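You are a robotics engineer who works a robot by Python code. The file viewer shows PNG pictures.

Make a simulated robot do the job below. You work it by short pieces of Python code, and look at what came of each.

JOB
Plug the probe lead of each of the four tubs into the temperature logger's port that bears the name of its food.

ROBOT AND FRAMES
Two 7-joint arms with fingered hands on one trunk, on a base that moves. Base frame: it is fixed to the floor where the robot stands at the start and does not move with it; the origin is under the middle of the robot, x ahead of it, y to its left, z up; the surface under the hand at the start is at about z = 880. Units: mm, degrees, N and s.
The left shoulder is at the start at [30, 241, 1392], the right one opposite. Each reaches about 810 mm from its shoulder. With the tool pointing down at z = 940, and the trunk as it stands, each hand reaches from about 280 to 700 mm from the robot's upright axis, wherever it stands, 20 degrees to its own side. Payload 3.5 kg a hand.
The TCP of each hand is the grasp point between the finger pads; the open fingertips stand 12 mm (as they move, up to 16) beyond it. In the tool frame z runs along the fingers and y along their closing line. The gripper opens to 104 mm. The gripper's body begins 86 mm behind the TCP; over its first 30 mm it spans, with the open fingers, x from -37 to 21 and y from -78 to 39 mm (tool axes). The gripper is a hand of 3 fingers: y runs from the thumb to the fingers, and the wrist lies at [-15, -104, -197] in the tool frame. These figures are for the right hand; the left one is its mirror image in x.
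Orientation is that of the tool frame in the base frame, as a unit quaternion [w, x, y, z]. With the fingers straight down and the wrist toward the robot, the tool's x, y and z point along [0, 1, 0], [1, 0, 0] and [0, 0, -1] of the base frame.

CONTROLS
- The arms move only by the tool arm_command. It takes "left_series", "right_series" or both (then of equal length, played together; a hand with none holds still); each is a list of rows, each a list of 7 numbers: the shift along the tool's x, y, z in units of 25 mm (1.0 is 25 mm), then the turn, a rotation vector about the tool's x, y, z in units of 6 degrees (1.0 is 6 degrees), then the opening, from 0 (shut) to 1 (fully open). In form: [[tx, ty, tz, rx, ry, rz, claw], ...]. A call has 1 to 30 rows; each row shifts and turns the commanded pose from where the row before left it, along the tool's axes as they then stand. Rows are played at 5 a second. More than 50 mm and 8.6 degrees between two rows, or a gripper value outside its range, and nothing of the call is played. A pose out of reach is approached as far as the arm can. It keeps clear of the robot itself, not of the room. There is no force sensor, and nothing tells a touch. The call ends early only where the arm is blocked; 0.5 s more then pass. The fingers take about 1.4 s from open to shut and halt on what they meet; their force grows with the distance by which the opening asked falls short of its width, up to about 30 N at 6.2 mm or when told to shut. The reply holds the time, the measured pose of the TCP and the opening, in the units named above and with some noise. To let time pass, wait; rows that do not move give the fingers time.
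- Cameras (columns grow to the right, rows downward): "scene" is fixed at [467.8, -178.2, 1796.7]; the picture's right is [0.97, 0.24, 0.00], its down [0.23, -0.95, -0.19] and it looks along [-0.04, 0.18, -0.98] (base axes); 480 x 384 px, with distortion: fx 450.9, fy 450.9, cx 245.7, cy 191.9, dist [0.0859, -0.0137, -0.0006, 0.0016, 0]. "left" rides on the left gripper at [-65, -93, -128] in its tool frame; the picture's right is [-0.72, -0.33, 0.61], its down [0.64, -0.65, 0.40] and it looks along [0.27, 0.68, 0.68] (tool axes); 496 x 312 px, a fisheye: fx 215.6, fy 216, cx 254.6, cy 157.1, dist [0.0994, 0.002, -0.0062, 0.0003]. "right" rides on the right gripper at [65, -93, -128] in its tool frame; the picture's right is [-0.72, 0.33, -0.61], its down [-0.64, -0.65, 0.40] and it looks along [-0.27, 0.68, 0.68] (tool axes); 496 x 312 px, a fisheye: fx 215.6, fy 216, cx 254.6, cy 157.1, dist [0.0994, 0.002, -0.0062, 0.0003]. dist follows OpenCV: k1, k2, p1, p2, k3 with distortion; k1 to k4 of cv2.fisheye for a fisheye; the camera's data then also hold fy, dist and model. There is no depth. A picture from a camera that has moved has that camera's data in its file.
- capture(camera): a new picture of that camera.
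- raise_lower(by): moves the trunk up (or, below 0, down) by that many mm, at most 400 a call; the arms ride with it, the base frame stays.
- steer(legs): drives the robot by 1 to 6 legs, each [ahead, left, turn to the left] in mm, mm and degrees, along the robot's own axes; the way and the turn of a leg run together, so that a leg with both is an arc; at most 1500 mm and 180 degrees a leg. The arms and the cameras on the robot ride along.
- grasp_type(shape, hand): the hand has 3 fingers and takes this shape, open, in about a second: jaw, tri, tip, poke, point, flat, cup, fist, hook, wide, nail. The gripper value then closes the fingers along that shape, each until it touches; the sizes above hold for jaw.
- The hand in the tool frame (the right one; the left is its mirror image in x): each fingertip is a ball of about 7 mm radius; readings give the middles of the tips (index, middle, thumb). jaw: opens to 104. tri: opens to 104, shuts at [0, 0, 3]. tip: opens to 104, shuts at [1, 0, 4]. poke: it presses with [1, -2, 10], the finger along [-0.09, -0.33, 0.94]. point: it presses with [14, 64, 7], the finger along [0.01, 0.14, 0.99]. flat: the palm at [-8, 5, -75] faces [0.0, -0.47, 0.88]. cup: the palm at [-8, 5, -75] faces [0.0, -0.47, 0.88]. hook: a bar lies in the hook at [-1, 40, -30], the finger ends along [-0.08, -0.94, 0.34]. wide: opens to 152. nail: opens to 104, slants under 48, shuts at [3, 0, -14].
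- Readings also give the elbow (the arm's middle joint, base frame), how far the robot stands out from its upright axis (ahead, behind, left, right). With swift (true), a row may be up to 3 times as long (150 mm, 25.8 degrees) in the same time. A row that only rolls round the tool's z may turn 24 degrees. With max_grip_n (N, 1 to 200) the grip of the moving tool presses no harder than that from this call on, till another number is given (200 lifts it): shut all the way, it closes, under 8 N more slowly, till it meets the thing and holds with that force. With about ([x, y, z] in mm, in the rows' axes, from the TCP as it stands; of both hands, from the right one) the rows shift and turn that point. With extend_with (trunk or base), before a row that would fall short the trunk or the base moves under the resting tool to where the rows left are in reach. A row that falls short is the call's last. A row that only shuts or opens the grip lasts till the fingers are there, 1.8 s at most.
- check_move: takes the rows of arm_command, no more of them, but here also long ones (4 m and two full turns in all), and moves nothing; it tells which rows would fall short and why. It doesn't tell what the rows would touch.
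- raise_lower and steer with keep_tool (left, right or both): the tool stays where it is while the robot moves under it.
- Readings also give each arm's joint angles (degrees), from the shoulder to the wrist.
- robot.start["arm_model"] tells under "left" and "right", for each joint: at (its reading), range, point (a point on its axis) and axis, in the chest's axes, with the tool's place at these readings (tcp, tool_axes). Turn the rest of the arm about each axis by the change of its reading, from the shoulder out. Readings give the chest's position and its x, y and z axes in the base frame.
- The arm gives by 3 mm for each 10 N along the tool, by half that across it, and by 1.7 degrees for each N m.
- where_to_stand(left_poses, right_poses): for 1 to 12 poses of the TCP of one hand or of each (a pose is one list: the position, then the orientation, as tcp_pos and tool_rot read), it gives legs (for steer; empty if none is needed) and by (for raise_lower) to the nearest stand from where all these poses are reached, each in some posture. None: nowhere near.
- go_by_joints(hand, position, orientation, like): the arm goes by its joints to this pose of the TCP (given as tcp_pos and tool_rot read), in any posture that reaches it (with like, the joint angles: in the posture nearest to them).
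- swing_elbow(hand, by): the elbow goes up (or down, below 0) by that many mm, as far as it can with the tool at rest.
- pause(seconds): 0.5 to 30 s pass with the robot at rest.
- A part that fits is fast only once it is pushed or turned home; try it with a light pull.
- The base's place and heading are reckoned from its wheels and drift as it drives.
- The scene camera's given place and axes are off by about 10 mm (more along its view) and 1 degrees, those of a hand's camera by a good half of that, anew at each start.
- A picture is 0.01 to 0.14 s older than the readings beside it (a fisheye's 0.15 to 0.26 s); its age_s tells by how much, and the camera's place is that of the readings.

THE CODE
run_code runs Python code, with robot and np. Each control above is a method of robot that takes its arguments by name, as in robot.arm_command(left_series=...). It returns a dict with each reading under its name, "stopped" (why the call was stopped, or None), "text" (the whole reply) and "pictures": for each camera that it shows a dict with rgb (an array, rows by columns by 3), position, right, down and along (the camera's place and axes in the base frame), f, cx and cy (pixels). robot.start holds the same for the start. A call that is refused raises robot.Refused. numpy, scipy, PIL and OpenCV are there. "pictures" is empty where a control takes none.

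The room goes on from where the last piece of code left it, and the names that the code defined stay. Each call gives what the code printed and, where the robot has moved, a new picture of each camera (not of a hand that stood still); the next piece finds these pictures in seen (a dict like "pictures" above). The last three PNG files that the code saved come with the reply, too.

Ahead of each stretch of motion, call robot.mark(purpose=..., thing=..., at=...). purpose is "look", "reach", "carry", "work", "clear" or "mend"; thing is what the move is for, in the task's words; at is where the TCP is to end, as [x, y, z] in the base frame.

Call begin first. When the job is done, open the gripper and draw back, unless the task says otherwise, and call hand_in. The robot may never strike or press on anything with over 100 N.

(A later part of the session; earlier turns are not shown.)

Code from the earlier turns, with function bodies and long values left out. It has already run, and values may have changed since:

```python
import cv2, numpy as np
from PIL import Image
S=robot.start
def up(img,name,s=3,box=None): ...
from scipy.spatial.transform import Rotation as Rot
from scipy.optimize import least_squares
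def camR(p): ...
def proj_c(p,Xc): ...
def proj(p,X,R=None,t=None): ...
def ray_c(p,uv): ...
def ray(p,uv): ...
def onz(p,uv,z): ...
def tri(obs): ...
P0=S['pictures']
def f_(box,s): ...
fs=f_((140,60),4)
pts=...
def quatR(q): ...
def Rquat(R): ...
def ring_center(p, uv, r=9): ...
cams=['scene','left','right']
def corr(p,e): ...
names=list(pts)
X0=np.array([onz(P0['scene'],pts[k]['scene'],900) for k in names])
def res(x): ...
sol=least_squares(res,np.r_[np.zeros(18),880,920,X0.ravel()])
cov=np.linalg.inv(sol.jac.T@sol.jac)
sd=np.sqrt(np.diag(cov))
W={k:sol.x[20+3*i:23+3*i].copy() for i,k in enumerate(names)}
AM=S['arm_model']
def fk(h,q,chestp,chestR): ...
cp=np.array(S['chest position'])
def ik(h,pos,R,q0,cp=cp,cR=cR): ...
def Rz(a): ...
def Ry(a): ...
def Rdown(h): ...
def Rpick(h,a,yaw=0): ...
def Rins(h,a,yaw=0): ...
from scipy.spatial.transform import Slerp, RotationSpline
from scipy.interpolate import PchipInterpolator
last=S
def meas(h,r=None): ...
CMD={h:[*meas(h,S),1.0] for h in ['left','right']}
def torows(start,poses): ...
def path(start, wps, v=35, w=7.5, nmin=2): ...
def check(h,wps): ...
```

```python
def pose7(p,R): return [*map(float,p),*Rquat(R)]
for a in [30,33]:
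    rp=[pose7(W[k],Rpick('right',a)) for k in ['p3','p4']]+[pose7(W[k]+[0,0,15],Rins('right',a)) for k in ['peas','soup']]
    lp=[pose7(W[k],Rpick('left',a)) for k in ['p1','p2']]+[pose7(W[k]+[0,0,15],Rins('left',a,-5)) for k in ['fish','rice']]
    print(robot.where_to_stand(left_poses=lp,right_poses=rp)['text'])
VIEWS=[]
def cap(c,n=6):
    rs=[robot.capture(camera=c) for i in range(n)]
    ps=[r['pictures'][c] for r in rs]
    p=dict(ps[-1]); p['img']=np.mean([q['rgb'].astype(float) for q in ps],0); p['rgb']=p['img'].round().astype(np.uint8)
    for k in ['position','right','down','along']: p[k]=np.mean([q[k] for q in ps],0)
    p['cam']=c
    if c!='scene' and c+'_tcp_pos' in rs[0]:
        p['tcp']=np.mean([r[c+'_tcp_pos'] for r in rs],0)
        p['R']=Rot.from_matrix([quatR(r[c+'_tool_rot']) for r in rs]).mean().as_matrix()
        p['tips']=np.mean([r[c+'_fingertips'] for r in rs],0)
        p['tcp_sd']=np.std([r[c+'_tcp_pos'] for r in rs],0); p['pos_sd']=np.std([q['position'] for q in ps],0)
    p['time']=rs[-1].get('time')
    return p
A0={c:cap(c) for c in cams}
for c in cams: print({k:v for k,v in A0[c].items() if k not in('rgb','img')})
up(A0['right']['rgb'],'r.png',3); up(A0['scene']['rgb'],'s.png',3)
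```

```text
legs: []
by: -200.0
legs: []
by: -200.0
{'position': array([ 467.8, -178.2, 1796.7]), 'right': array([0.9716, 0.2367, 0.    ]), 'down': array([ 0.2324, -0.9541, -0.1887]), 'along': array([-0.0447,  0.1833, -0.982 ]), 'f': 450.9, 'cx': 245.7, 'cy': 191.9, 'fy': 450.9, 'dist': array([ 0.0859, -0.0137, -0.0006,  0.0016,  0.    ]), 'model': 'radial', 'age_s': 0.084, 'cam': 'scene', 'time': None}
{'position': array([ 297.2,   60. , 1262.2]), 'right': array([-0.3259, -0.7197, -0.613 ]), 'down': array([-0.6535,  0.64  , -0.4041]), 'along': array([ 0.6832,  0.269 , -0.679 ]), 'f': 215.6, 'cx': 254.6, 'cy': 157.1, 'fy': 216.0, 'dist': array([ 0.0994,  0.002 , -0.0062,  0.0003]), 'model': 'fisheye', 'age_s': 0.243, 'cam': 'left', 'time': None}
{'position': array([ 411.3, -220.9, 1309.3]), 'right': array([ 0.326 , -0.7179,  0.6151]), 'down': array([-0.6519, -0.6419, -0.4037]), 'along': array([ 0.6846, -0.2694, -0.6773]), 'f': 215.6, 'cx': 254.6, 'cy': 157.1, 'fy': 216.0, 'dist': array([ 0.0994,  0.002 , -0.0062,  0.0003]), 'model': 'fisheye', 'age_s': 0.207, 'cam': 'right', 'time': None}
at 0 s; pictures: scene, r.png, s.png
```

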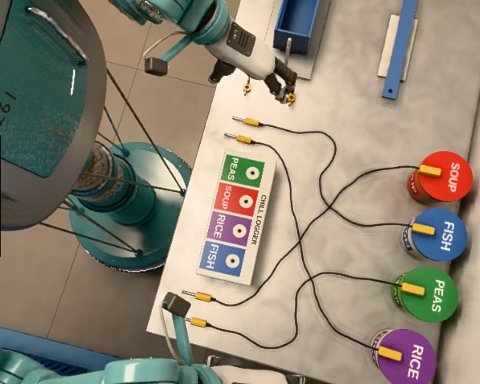

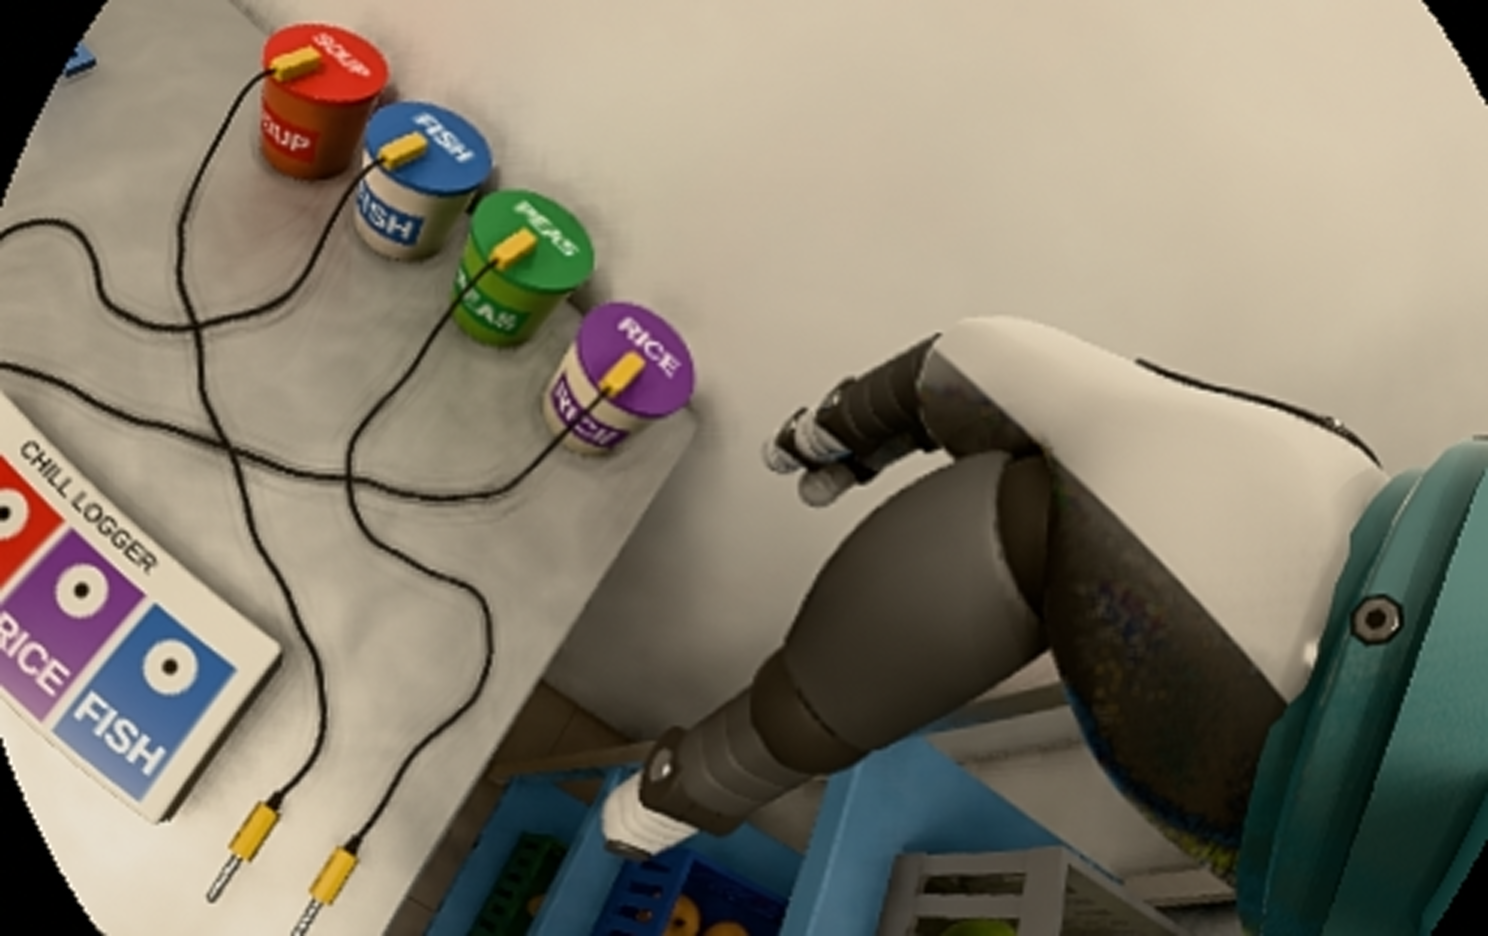

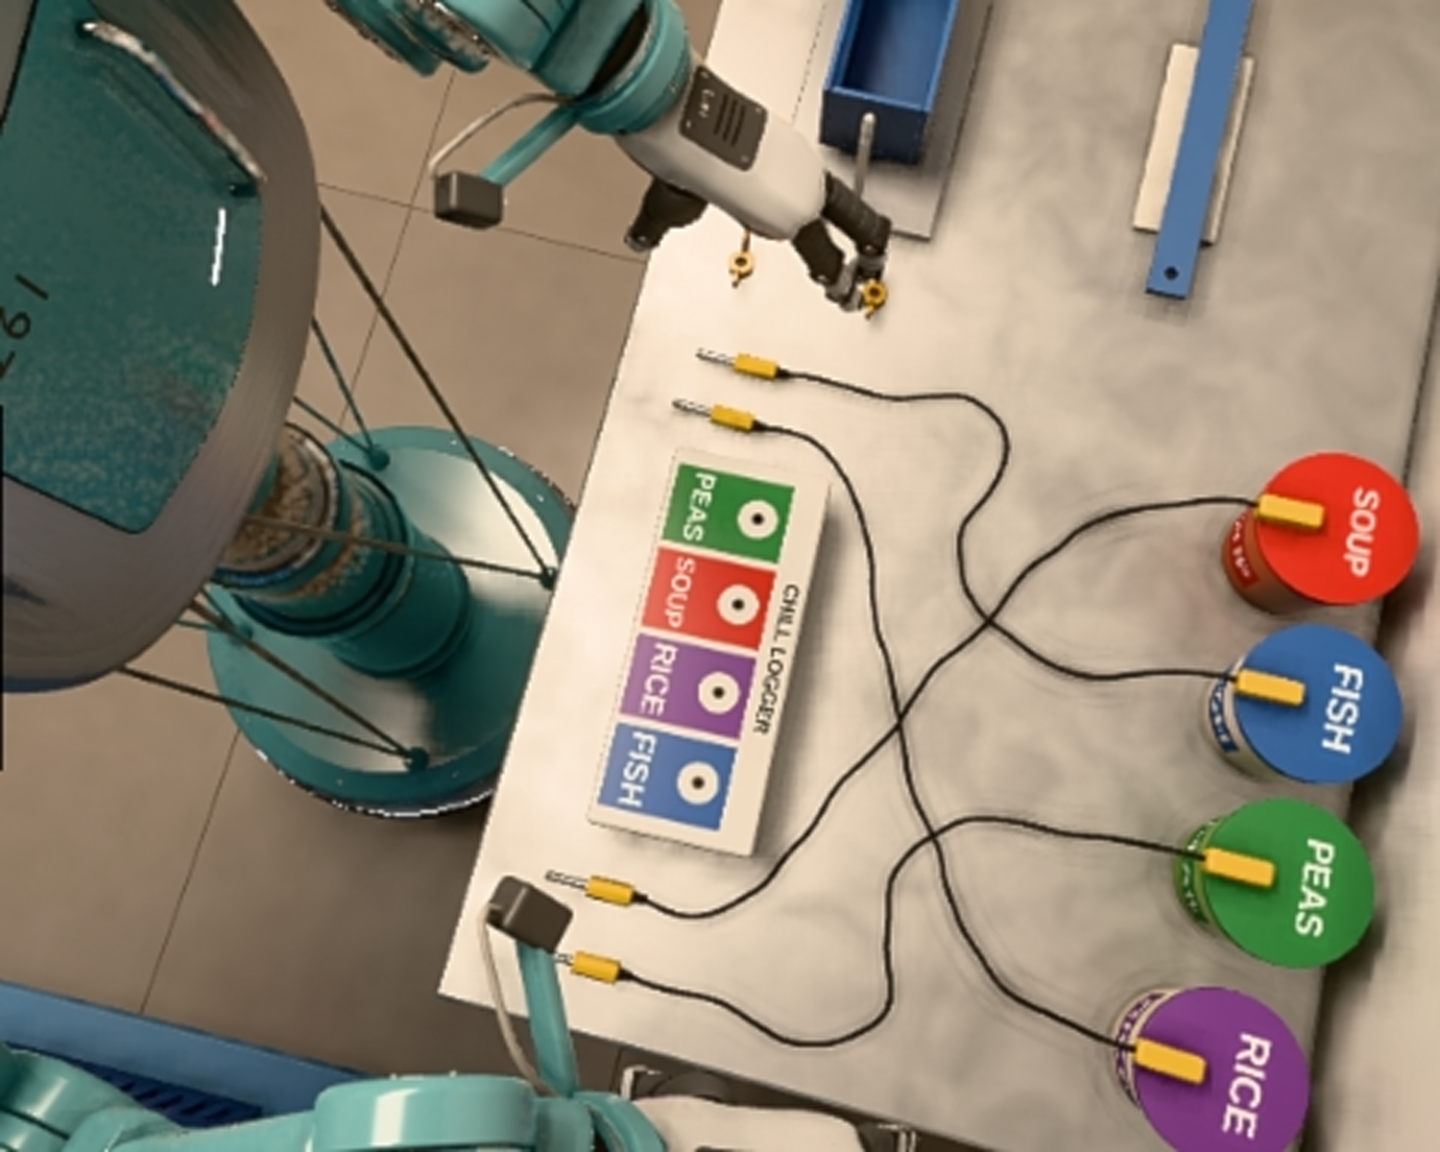

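```python
robot.mark(purpose='reach',thing='plug of the PEAS probe lead',at=[386,-268,889])
r=robot.grasp_type(shape='tip',hand='right'); print(r['text'])
r=robot.raise_lower(by=-60); print(r['text']); last=r
```

```text
time: 0.9
left_tcp_pos: [390.5, 125.5, 1132.6]
left_tool_rot: [0.0, 0.707, 0.707, 0.0]
left_finger_gap: 103.7
left_shape: jaw
left_fingertips: [[-6.0, 57.0, 3.6], [11.3, 59.8, 3.4], [0.0, -59.3, 2.5]]
left_joint angles: [20.7, 6.2, -27.4, 133.6, -3.2, -115.0, 26.6]
left_elbow: [154.9, 259.4, 1116.0]
right_tcp_pos: [503.9, -286.3, 1180.1]
right_tool_rot: [0.0, 0.707, 0.707, 0.0]
right_finger_gap: 103.0
right_shape: tip
right_fingertips: [[1.7, 57.8, 3.0], [-8.4, -4.6, -41.6], [0.2, -58.8, 2.4]]
right_joint angles: [37.1, 30.2, -12.0, 111.3, 29.8, -101.3, 20.9]
right_elbow: [206.6, -387.8, 1195.6]
trunk travel left (down, up): [-487.0, 267.0]
robot x, y, heading: [-1.6, 0.7, 0.1]
stands out: [571.0, 240.0, 327.0, 458.0]
chest position: [9.9, 0.5, 1393.1]
chest axes: [[0.9997, 0.0, -0.0264], [0.0, 1.0, 0.0], [0.0264, 0.0, 0.9997]]
time: 2.2
left_tcp_pos: [390.5, 125.7, 1075.3]
left_tool_rot: [0.0, 0.707, 0.707, 0.001]
left_finger_gap: 103.7
left_shape: jaw
left_fingertips: [[-6.0, 57.0, 3.6], [11.3, 59.8, 3.4], [0.0, -59.3, 2.5]]
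left_joint angles: [18.4, 0.4, -24.4, 135.3, -9.2, -115.2, 19.0]
left_elbow: [146.1, 233.6, 1044.9]
right_tcp_pos: [503.8, -285.6, 1121.1]
right_tool_rot: [0.001, 0.707, 0.707, 0.001]
right_finger_gap: 103.8
right_shape: tip
right_fingertips: [[0.0, 58.9, 1.9], [-9.1, -3.9, -47.2], [-0.7, -60.2, 2.8]]
right_joint angles: [37.7, 32.0, -12.5, 113.5, 31.3, -101.5, 22.7]
right_elbow: [210.1, -396.2, 1137.3]
trunk travel left (down, up): [-427.0, 327.0]
robot x, y, heading: [-1.6, 0.7, 0.1]
stands out: [571.0, 240.0, 300.0, 467.0]
chest position: [17.6, -0.1, 1332.5]
chest axes: [[0.9988, 0.0, -0.0483], [0.0, 1.0, -0.0001], [0.0483, 0.0001, 0.9988]]
at 2 s; pictures: scene, right, left
```

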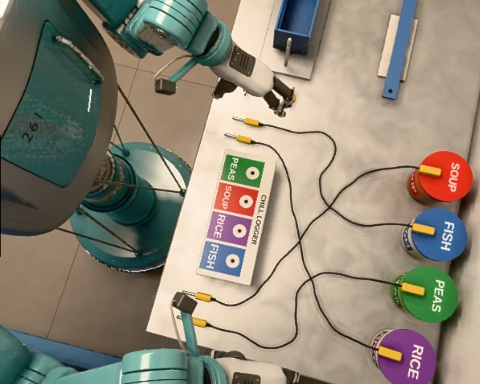

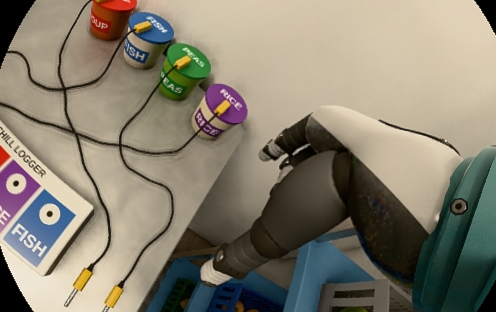

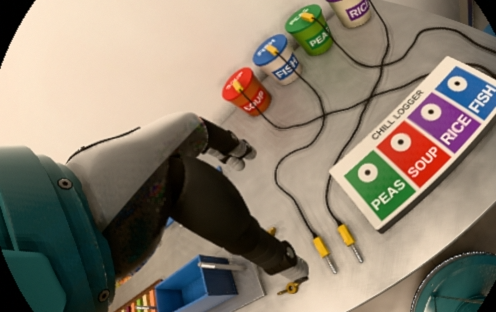

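```python
def sync(h):
    p,R=meas(h); CMD[h][0]=p; CMD[h][1]=R
for h in ['left','right']: sync(h)
def addview(p,h,r):
    p=dict(p); p['cam']=h
    if h!='scene':
        p['tcp'],p['R']=meas(h,r); p['tips']=np.array(r[h+'_fingertips'])
    return p
V={}
for c in cams: V[c+'0']=addview(P0[c],c,S)
for c in cams: V[c+'1']=addview(seen[c],c,last)
MOUNT={}
for h in ['left','right']:
    for k in '01':
        v=V[h+k]; MOUNT[h]=(v['R'].T@camR(v),v['R'].T@(v['position']-v['tcp'])); print(h,MOUNT[h][0].round(3).tolist(),MOUNT[h][1].round(2))
def virt(h,p,R):
    v=dict(V[h+'1']); Rc=R@MOUNT[h][0]; v.update(position=p+R@MOUNT[h][1],right=Rc[:,0],down=Rc[:,1],along=Rc[:,2]); return v
def overlay(v,P,name,s=2):
    im=cv2.resize(v['rgb'],None,fx=s,fy=s,interpolation=cv2.INTER_CUBIC).copy()
    for k,X in P.items():
        u=(proj(v,X)[0]+.5)*s-.5
        cv2.circle(im,tuple(np.round(u).astype(int).tolist()),3,(255,0,255),-1); cv2.putText(im,k,(int(u[0])+4,int(u[1])),0,.45,(255,0,255),1)
    Image.fromarray(im).save(name)
Q={k:W[k] for k in ['peas','soup','rice','fish','p1','p2','p3','p4','p1tip','p3tip']}
Lobs=(np.array([450,175,1000.]),Rpick('left',20),.35)
Rpre=(W['p4']+[0,0,70],Rpick('right',30),.35)
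overlay(virt('left',*Lobs[:2]),{**Q,'up':W['peas']+[0,0,50]},'a.png')
overlay(virt('right',*Rpre[:2]),Q,'b.png')
overlay(virt('right',W['peas']+[0,0,50],Rins('right',30)),{**Q,'tcp':W['peas']+[0,0,50]},'c.png')
for h,t in [('left',Lobs),('right',Rpre)]:
    ps=path(CMD[h],[t]); print(len(ps),check(h,ps))
for h,pk,pt,yw in [('right','p4','peas',0),('right','p3','soup',0),('left','p1','fish',-10),('left','p2','rice',0)]:
    a=30
    wps=[(W[pk]+[0,0,60],Rpick(h,a),.4),(W[pk],Rpick(h,a),.4),(W[pk]+[0,0,80],Rpick(h,a),0),(W[pt]+[0,0,100],Rins(h,a,yw),0),(W[pt]+[0,0,15],Rins(h,a,yw),0)]
    print(a,h,pk,check(h,wps).split('\n')[0])
```

```text
left [[-0.72, 0.64, 0.269], [-0.326, -0.654, 0.683], [0.613, 0.404, 0.679]] [ -65.5  -93.3 -129.6]
left [[-0.721, 0.64, 0.267], [-0.327, -0.653, 0.683], [0.611, 0.405, 0.68]] [ -64.92  -91.92 -127.72]
right [[-0.718, -0.642, -0.269], [0.326, -0.652, 0.685], [-0.615, 0.404, 0.677]] [  65.4  -92.6 -129.2]
right [[-0.719, -0.641, -0.268], [0.327, -0.653, 0.683], [-0.613, 0.403, 0.68]] [  64.8   -93.34 -127.96]
14 every row is in reach
left fingertips at the last pose, as now bent (base frame): [[443.0, 116.0, 998.0], [459.0, 115.0, 991.0], [449.0, 233.0, 996.0]]
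14 every row is in reach
right fingertips at the last pose, as now bent (base frame): [[385.0, -211.0, 956.0], [417.0, -273.0, 994.0], [385.0, -329.0, 956.0]]
30 right p4 every row is in reach
30 right p3 every row is in reach
30 left p1 every row is in reach
30 left p2 every row is in reach
at 2 s; pictures: scene, a.png, b.png, c.png
```

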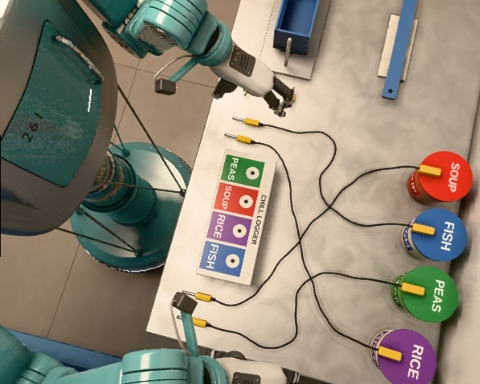

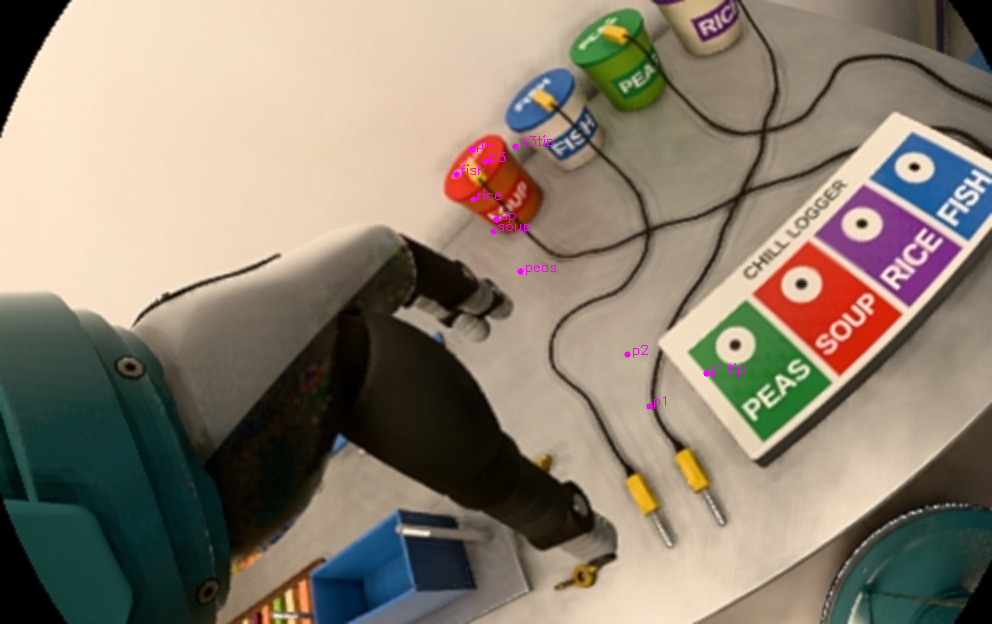

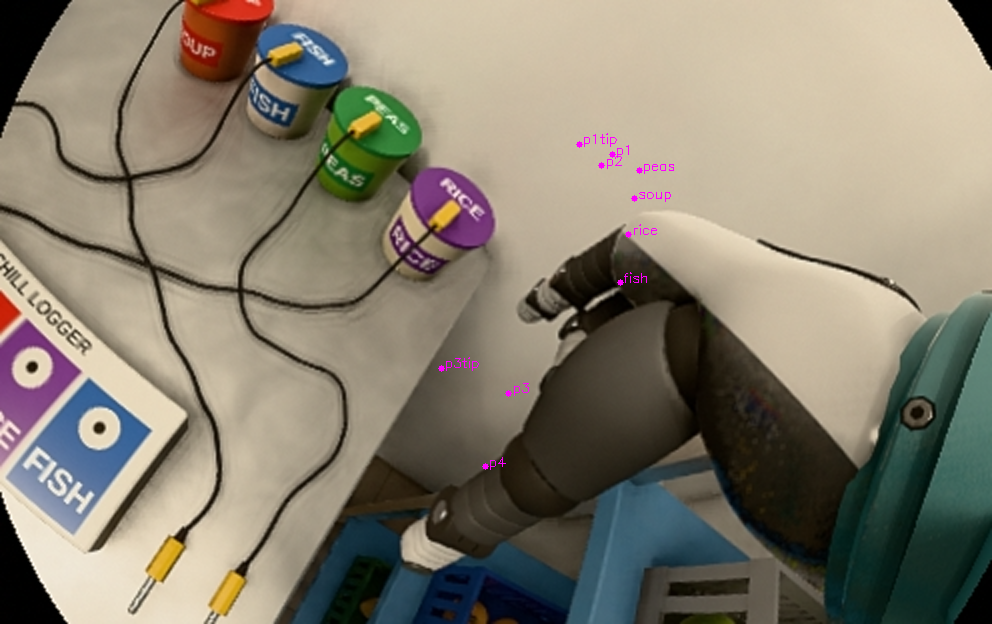

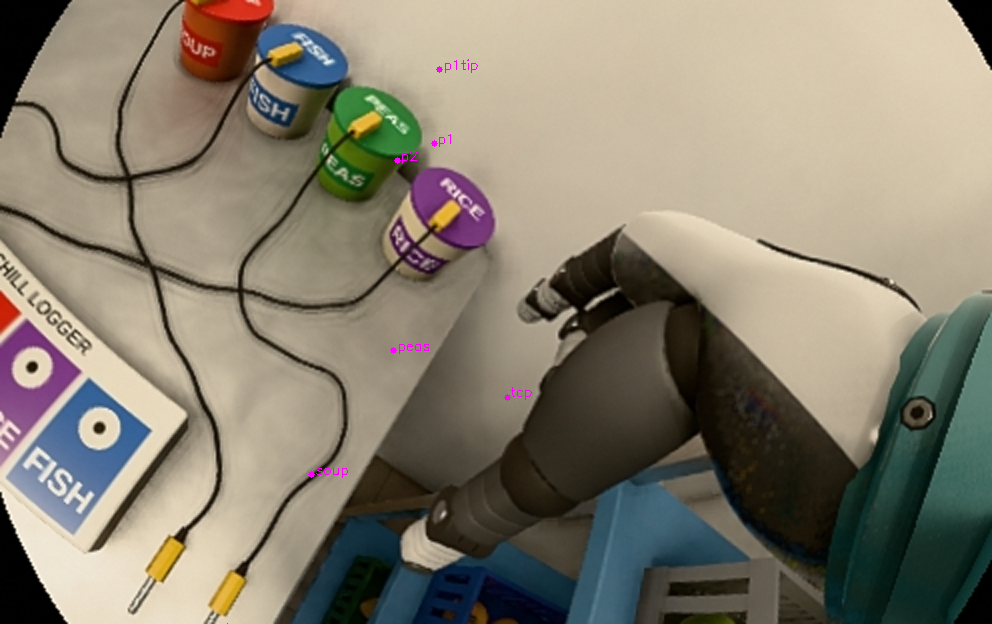

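```python
def go(v=35,w=7.5,show=True,**kw):
    global last
    extra={k:kw.pop(k) for k in list(kw) if k not in('left','right')}
    PS={h:path(CMD[h],wp,v,w) for h,wp in kw.items()}
    n=max(len(p) for p in PS.values())
    for h in PS:
        if len(PS[h])<n: PS[h]=path(CMD[h],kw[h],v,w,nmin=n)
    rows={h+'_series':torows(CMD[h],PS[h]) for h in PS}
    t=robot.check_move(**rows)['text']
    if 'short' in t: print(t); raise RuntimeError('would fall short')
    r=robot.arm_command(**rows,**extra); last=r
    for h in PS: CMD[h]=list(PS[h][-1])
    report(r,PS,n); return r
def report(r,hs,n=None):
    print('rows',n,'stopped',r['stopped'],'t',r['time'])
    for h in hs:
        p,R=meas(h,r)
        print(h,p,'err',(p-CMD[h][0]).round(1),np.degrees(Rot.from_matrix(R@CMD[h][1].T).as_rotvec()).round(2),'gap',r[h+'_finger_gap'],r[h+'_fingertips'],r[h+'_joint angles'],r[h+'_elbow'])
    print('chest',r['chest position'],r['robot x, y, heading'])
def grab(tag,cs=cams):
    for c in cs: V[c+tag]=addview(robot.capture(camera=c)['pictures'][c],c,last)
robot.mark(purpose='reach',thing='plugs of the PEAS lead (right hand) and FISH lead (left hand)',at=[436,-268,959])
last=robot.grasp_type(shape='tip',hand='left')
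Rpre=(W['p4']+[50,0,70],Rpick('right',30),.35)
r=go(left=[Lobs],right=[Rpre])
grab('2')
up(V['right2']['rgb'],'r.png',3); up(V['left2']['rgb'],'l.png',3)
```

```text
rows 14 stopped None t 6.4
left [449.6 175.5 999.3] err [-0.4  0.5 -0.7] [-0.27  0.04 -0.19] gap 35.8 [[0.8, 24.8, 4.3], [9.2, -4.5, -46.7], [-0.1, -25.6, 2.6]] [48.3, 21.2, -28.7, 65.6, 77.6, -104.4, -58.6] [258.9, 338.1, 1148.8]
right [ 435.2 -268.7  958.1] err [-0.6 -0.8 -0.4] [0.   0.13 0.  ] gap 32.9 [[-0.2, 24.5, 4.0], [-9.1, -3.9, -47.2], [0.6, -24.5, 2.0]] [53.5, 22.5, -26.6, 38.2, 73.1, -111.1, -76.9] [275.6, -343.1, 1171.7]
chest [17.8, -0.1, 1332.1] [-1.6, 0.7, 0.1]
at 6 s; pictures: scene, right, left, r.png, l.png
```

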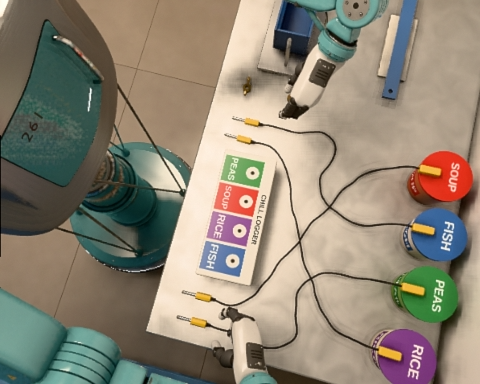

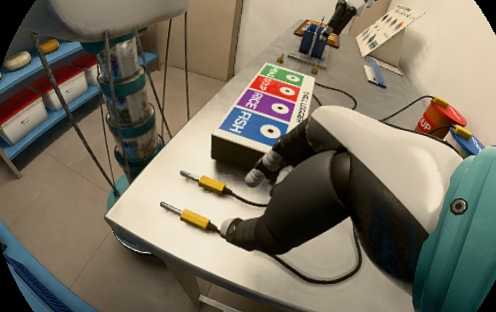

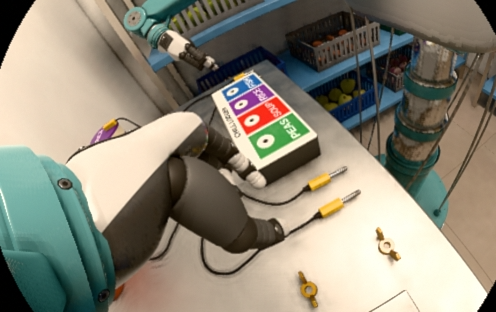

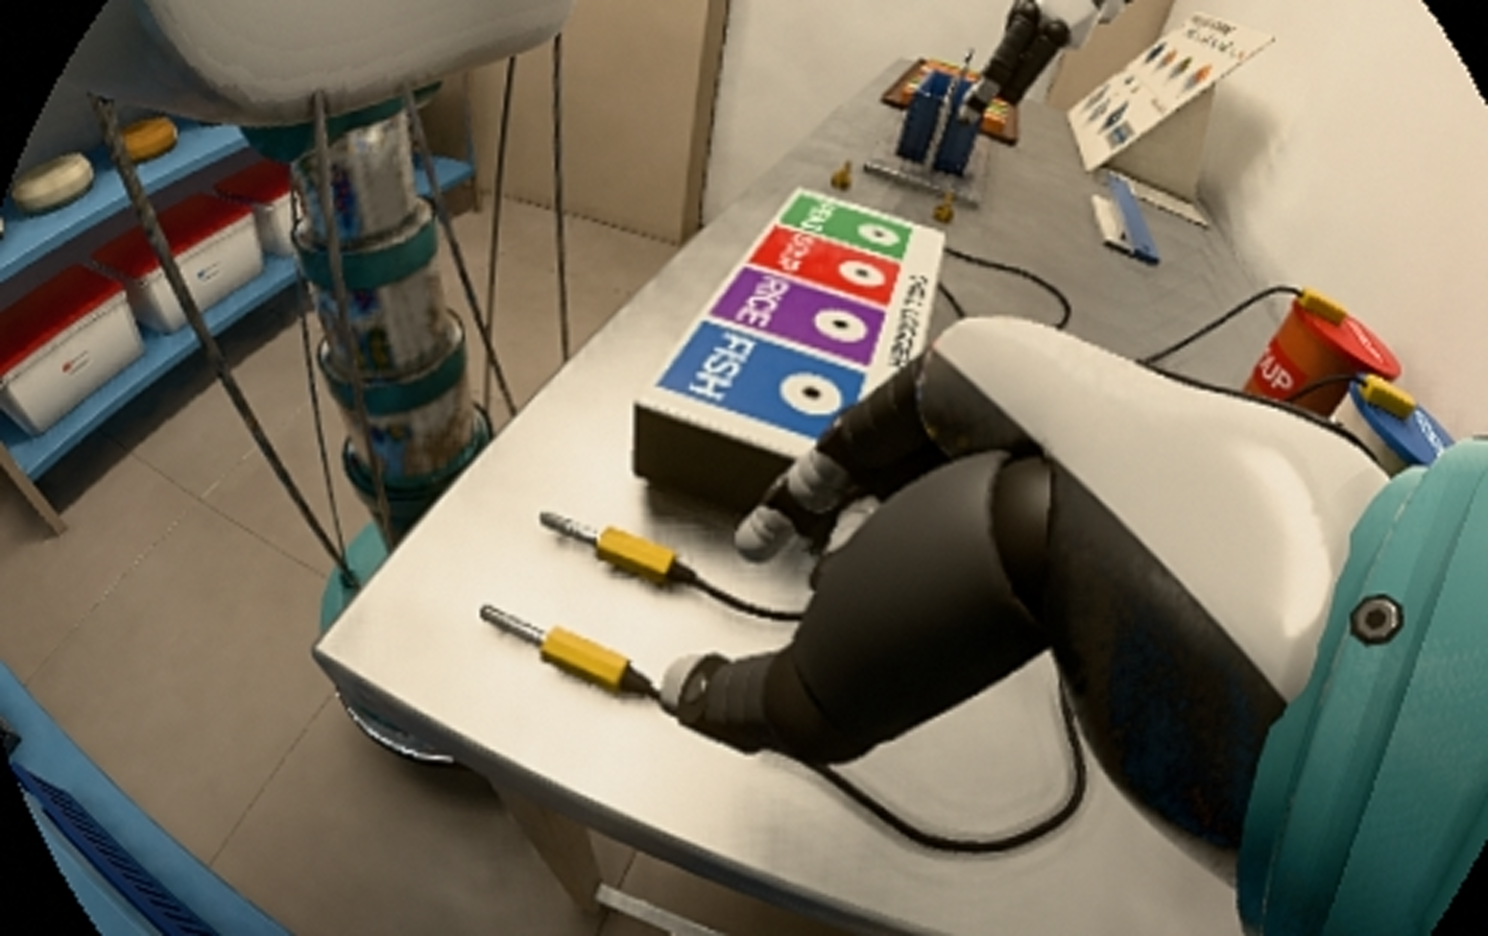

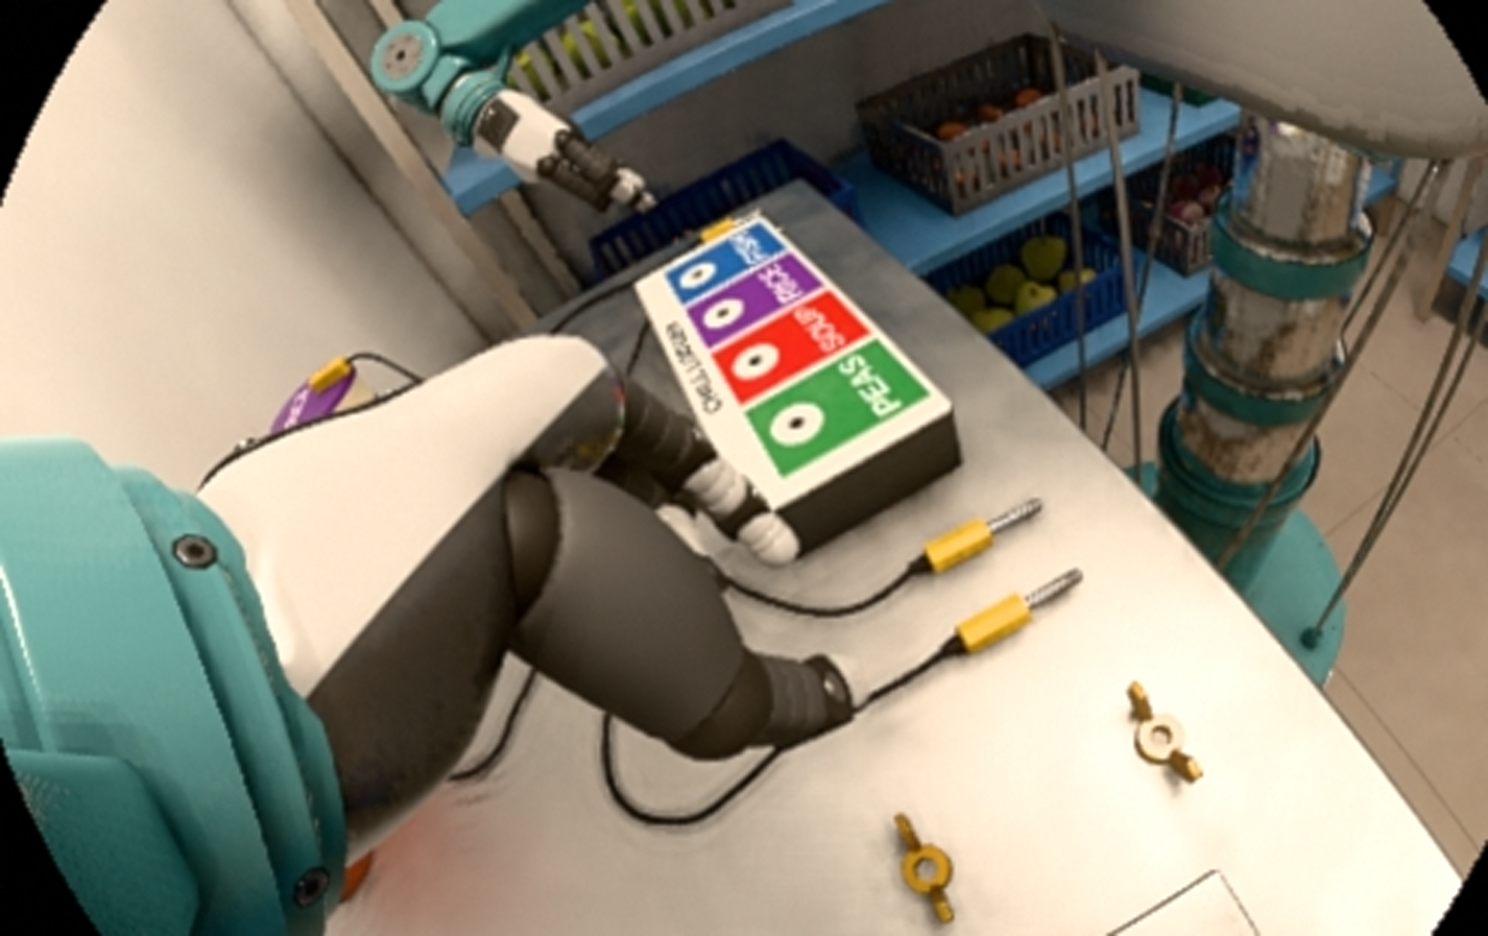

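```python
for h in ['left','right']:
    for k in '012':
        v=V[h+k]; Rm=v['R'].T@camR(v); print(h,k,np.degrees(Rot.from_matrix(MOUNT[h][0].T@Rm).as_rotvec()).round(2),(v['R'].T@(v['position']-v['tcp'])).round(2))
    print(robot.capture(camera=h)['pictures'][h]['position'],V[h+'2']['position'],seen[h]['position'], np.abs(seen[h]['rgb'].astype(int)-V[h+'2']['rgb']).mean())
E0=sol.x[:18].reshape(3,6); EM={c:E0[i].copy() for i,c in enumerate(cams)}
# rectify the logger top in some views
def rect(v,RT,c,yaw,z,s=4,hw=(140,65)):
    uu,vv=np.meshgrid(np.arange(-hw[0]*s,hw[0]*s)/s,np.arange(-hw[1]*s,hw[1]*s)/s)
    L=np.c_[-vv.ravel(),-uu.ravel(),0*uu.ravel()]@Rz(yaw).T+[c[0],c[1],z]
    q=proj(v,L,*RT).astype(np.float32)
    return cv2.remap(v['rgb'],q[:,0].reshape(uu.shape),q[:,1].reshape(uu.shape),cv2.INTER_CUBIC)
c0=(W['soup']+W['rice'])/2
ims=[rect(V[k],corr(V[k],EM[V[k]['cam']]),c0,1.8,931.5,hw=(140,70),s=3) for k in ['scene0','left1','left2','right2']]
Image.fromarray(np.vstack([np.hstack(ims[:2]),np.hstack(ims[2:])])).save('a.png')
up(V['right2']['rgb'],'b.png',12,(150,160,250,245))
up(V['left2']['rgb'],'c.png',12,(290,155,370,230))
```

```text
left 0 [-0.05 -0.12  0.04] [ -65.5  -93.3 -129.6]
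left 1 [0. 0. 0.] [ -64.92  -91.92 -127.72]
left 2 [-0.01 -0.1   0.26] [ -64.14  -92.39 -128.  ]
[ 433.5  268.6 1141.1] [ 433.5  268.6 1141.1] [ 433.5  268.6 1141.1] 1.2565911910669976
right 0 [ 0.08  0.18 -0.06] [  65.4  -92.6 -129.2]
right 1 [0. 0. 0.] [  64.8   -93.34 -127.96]
right 2 [ 0.09 -0.06 -0.05] [  64.97  -92.3  -128.09]
[ 443.3 -361.  1101.5] [ 443.3 -361.  1101.5] [ 443.3 -361.  1101.5] 0.9951298421560518
at 6 s; pictures: a.png, b.png, c.png
```

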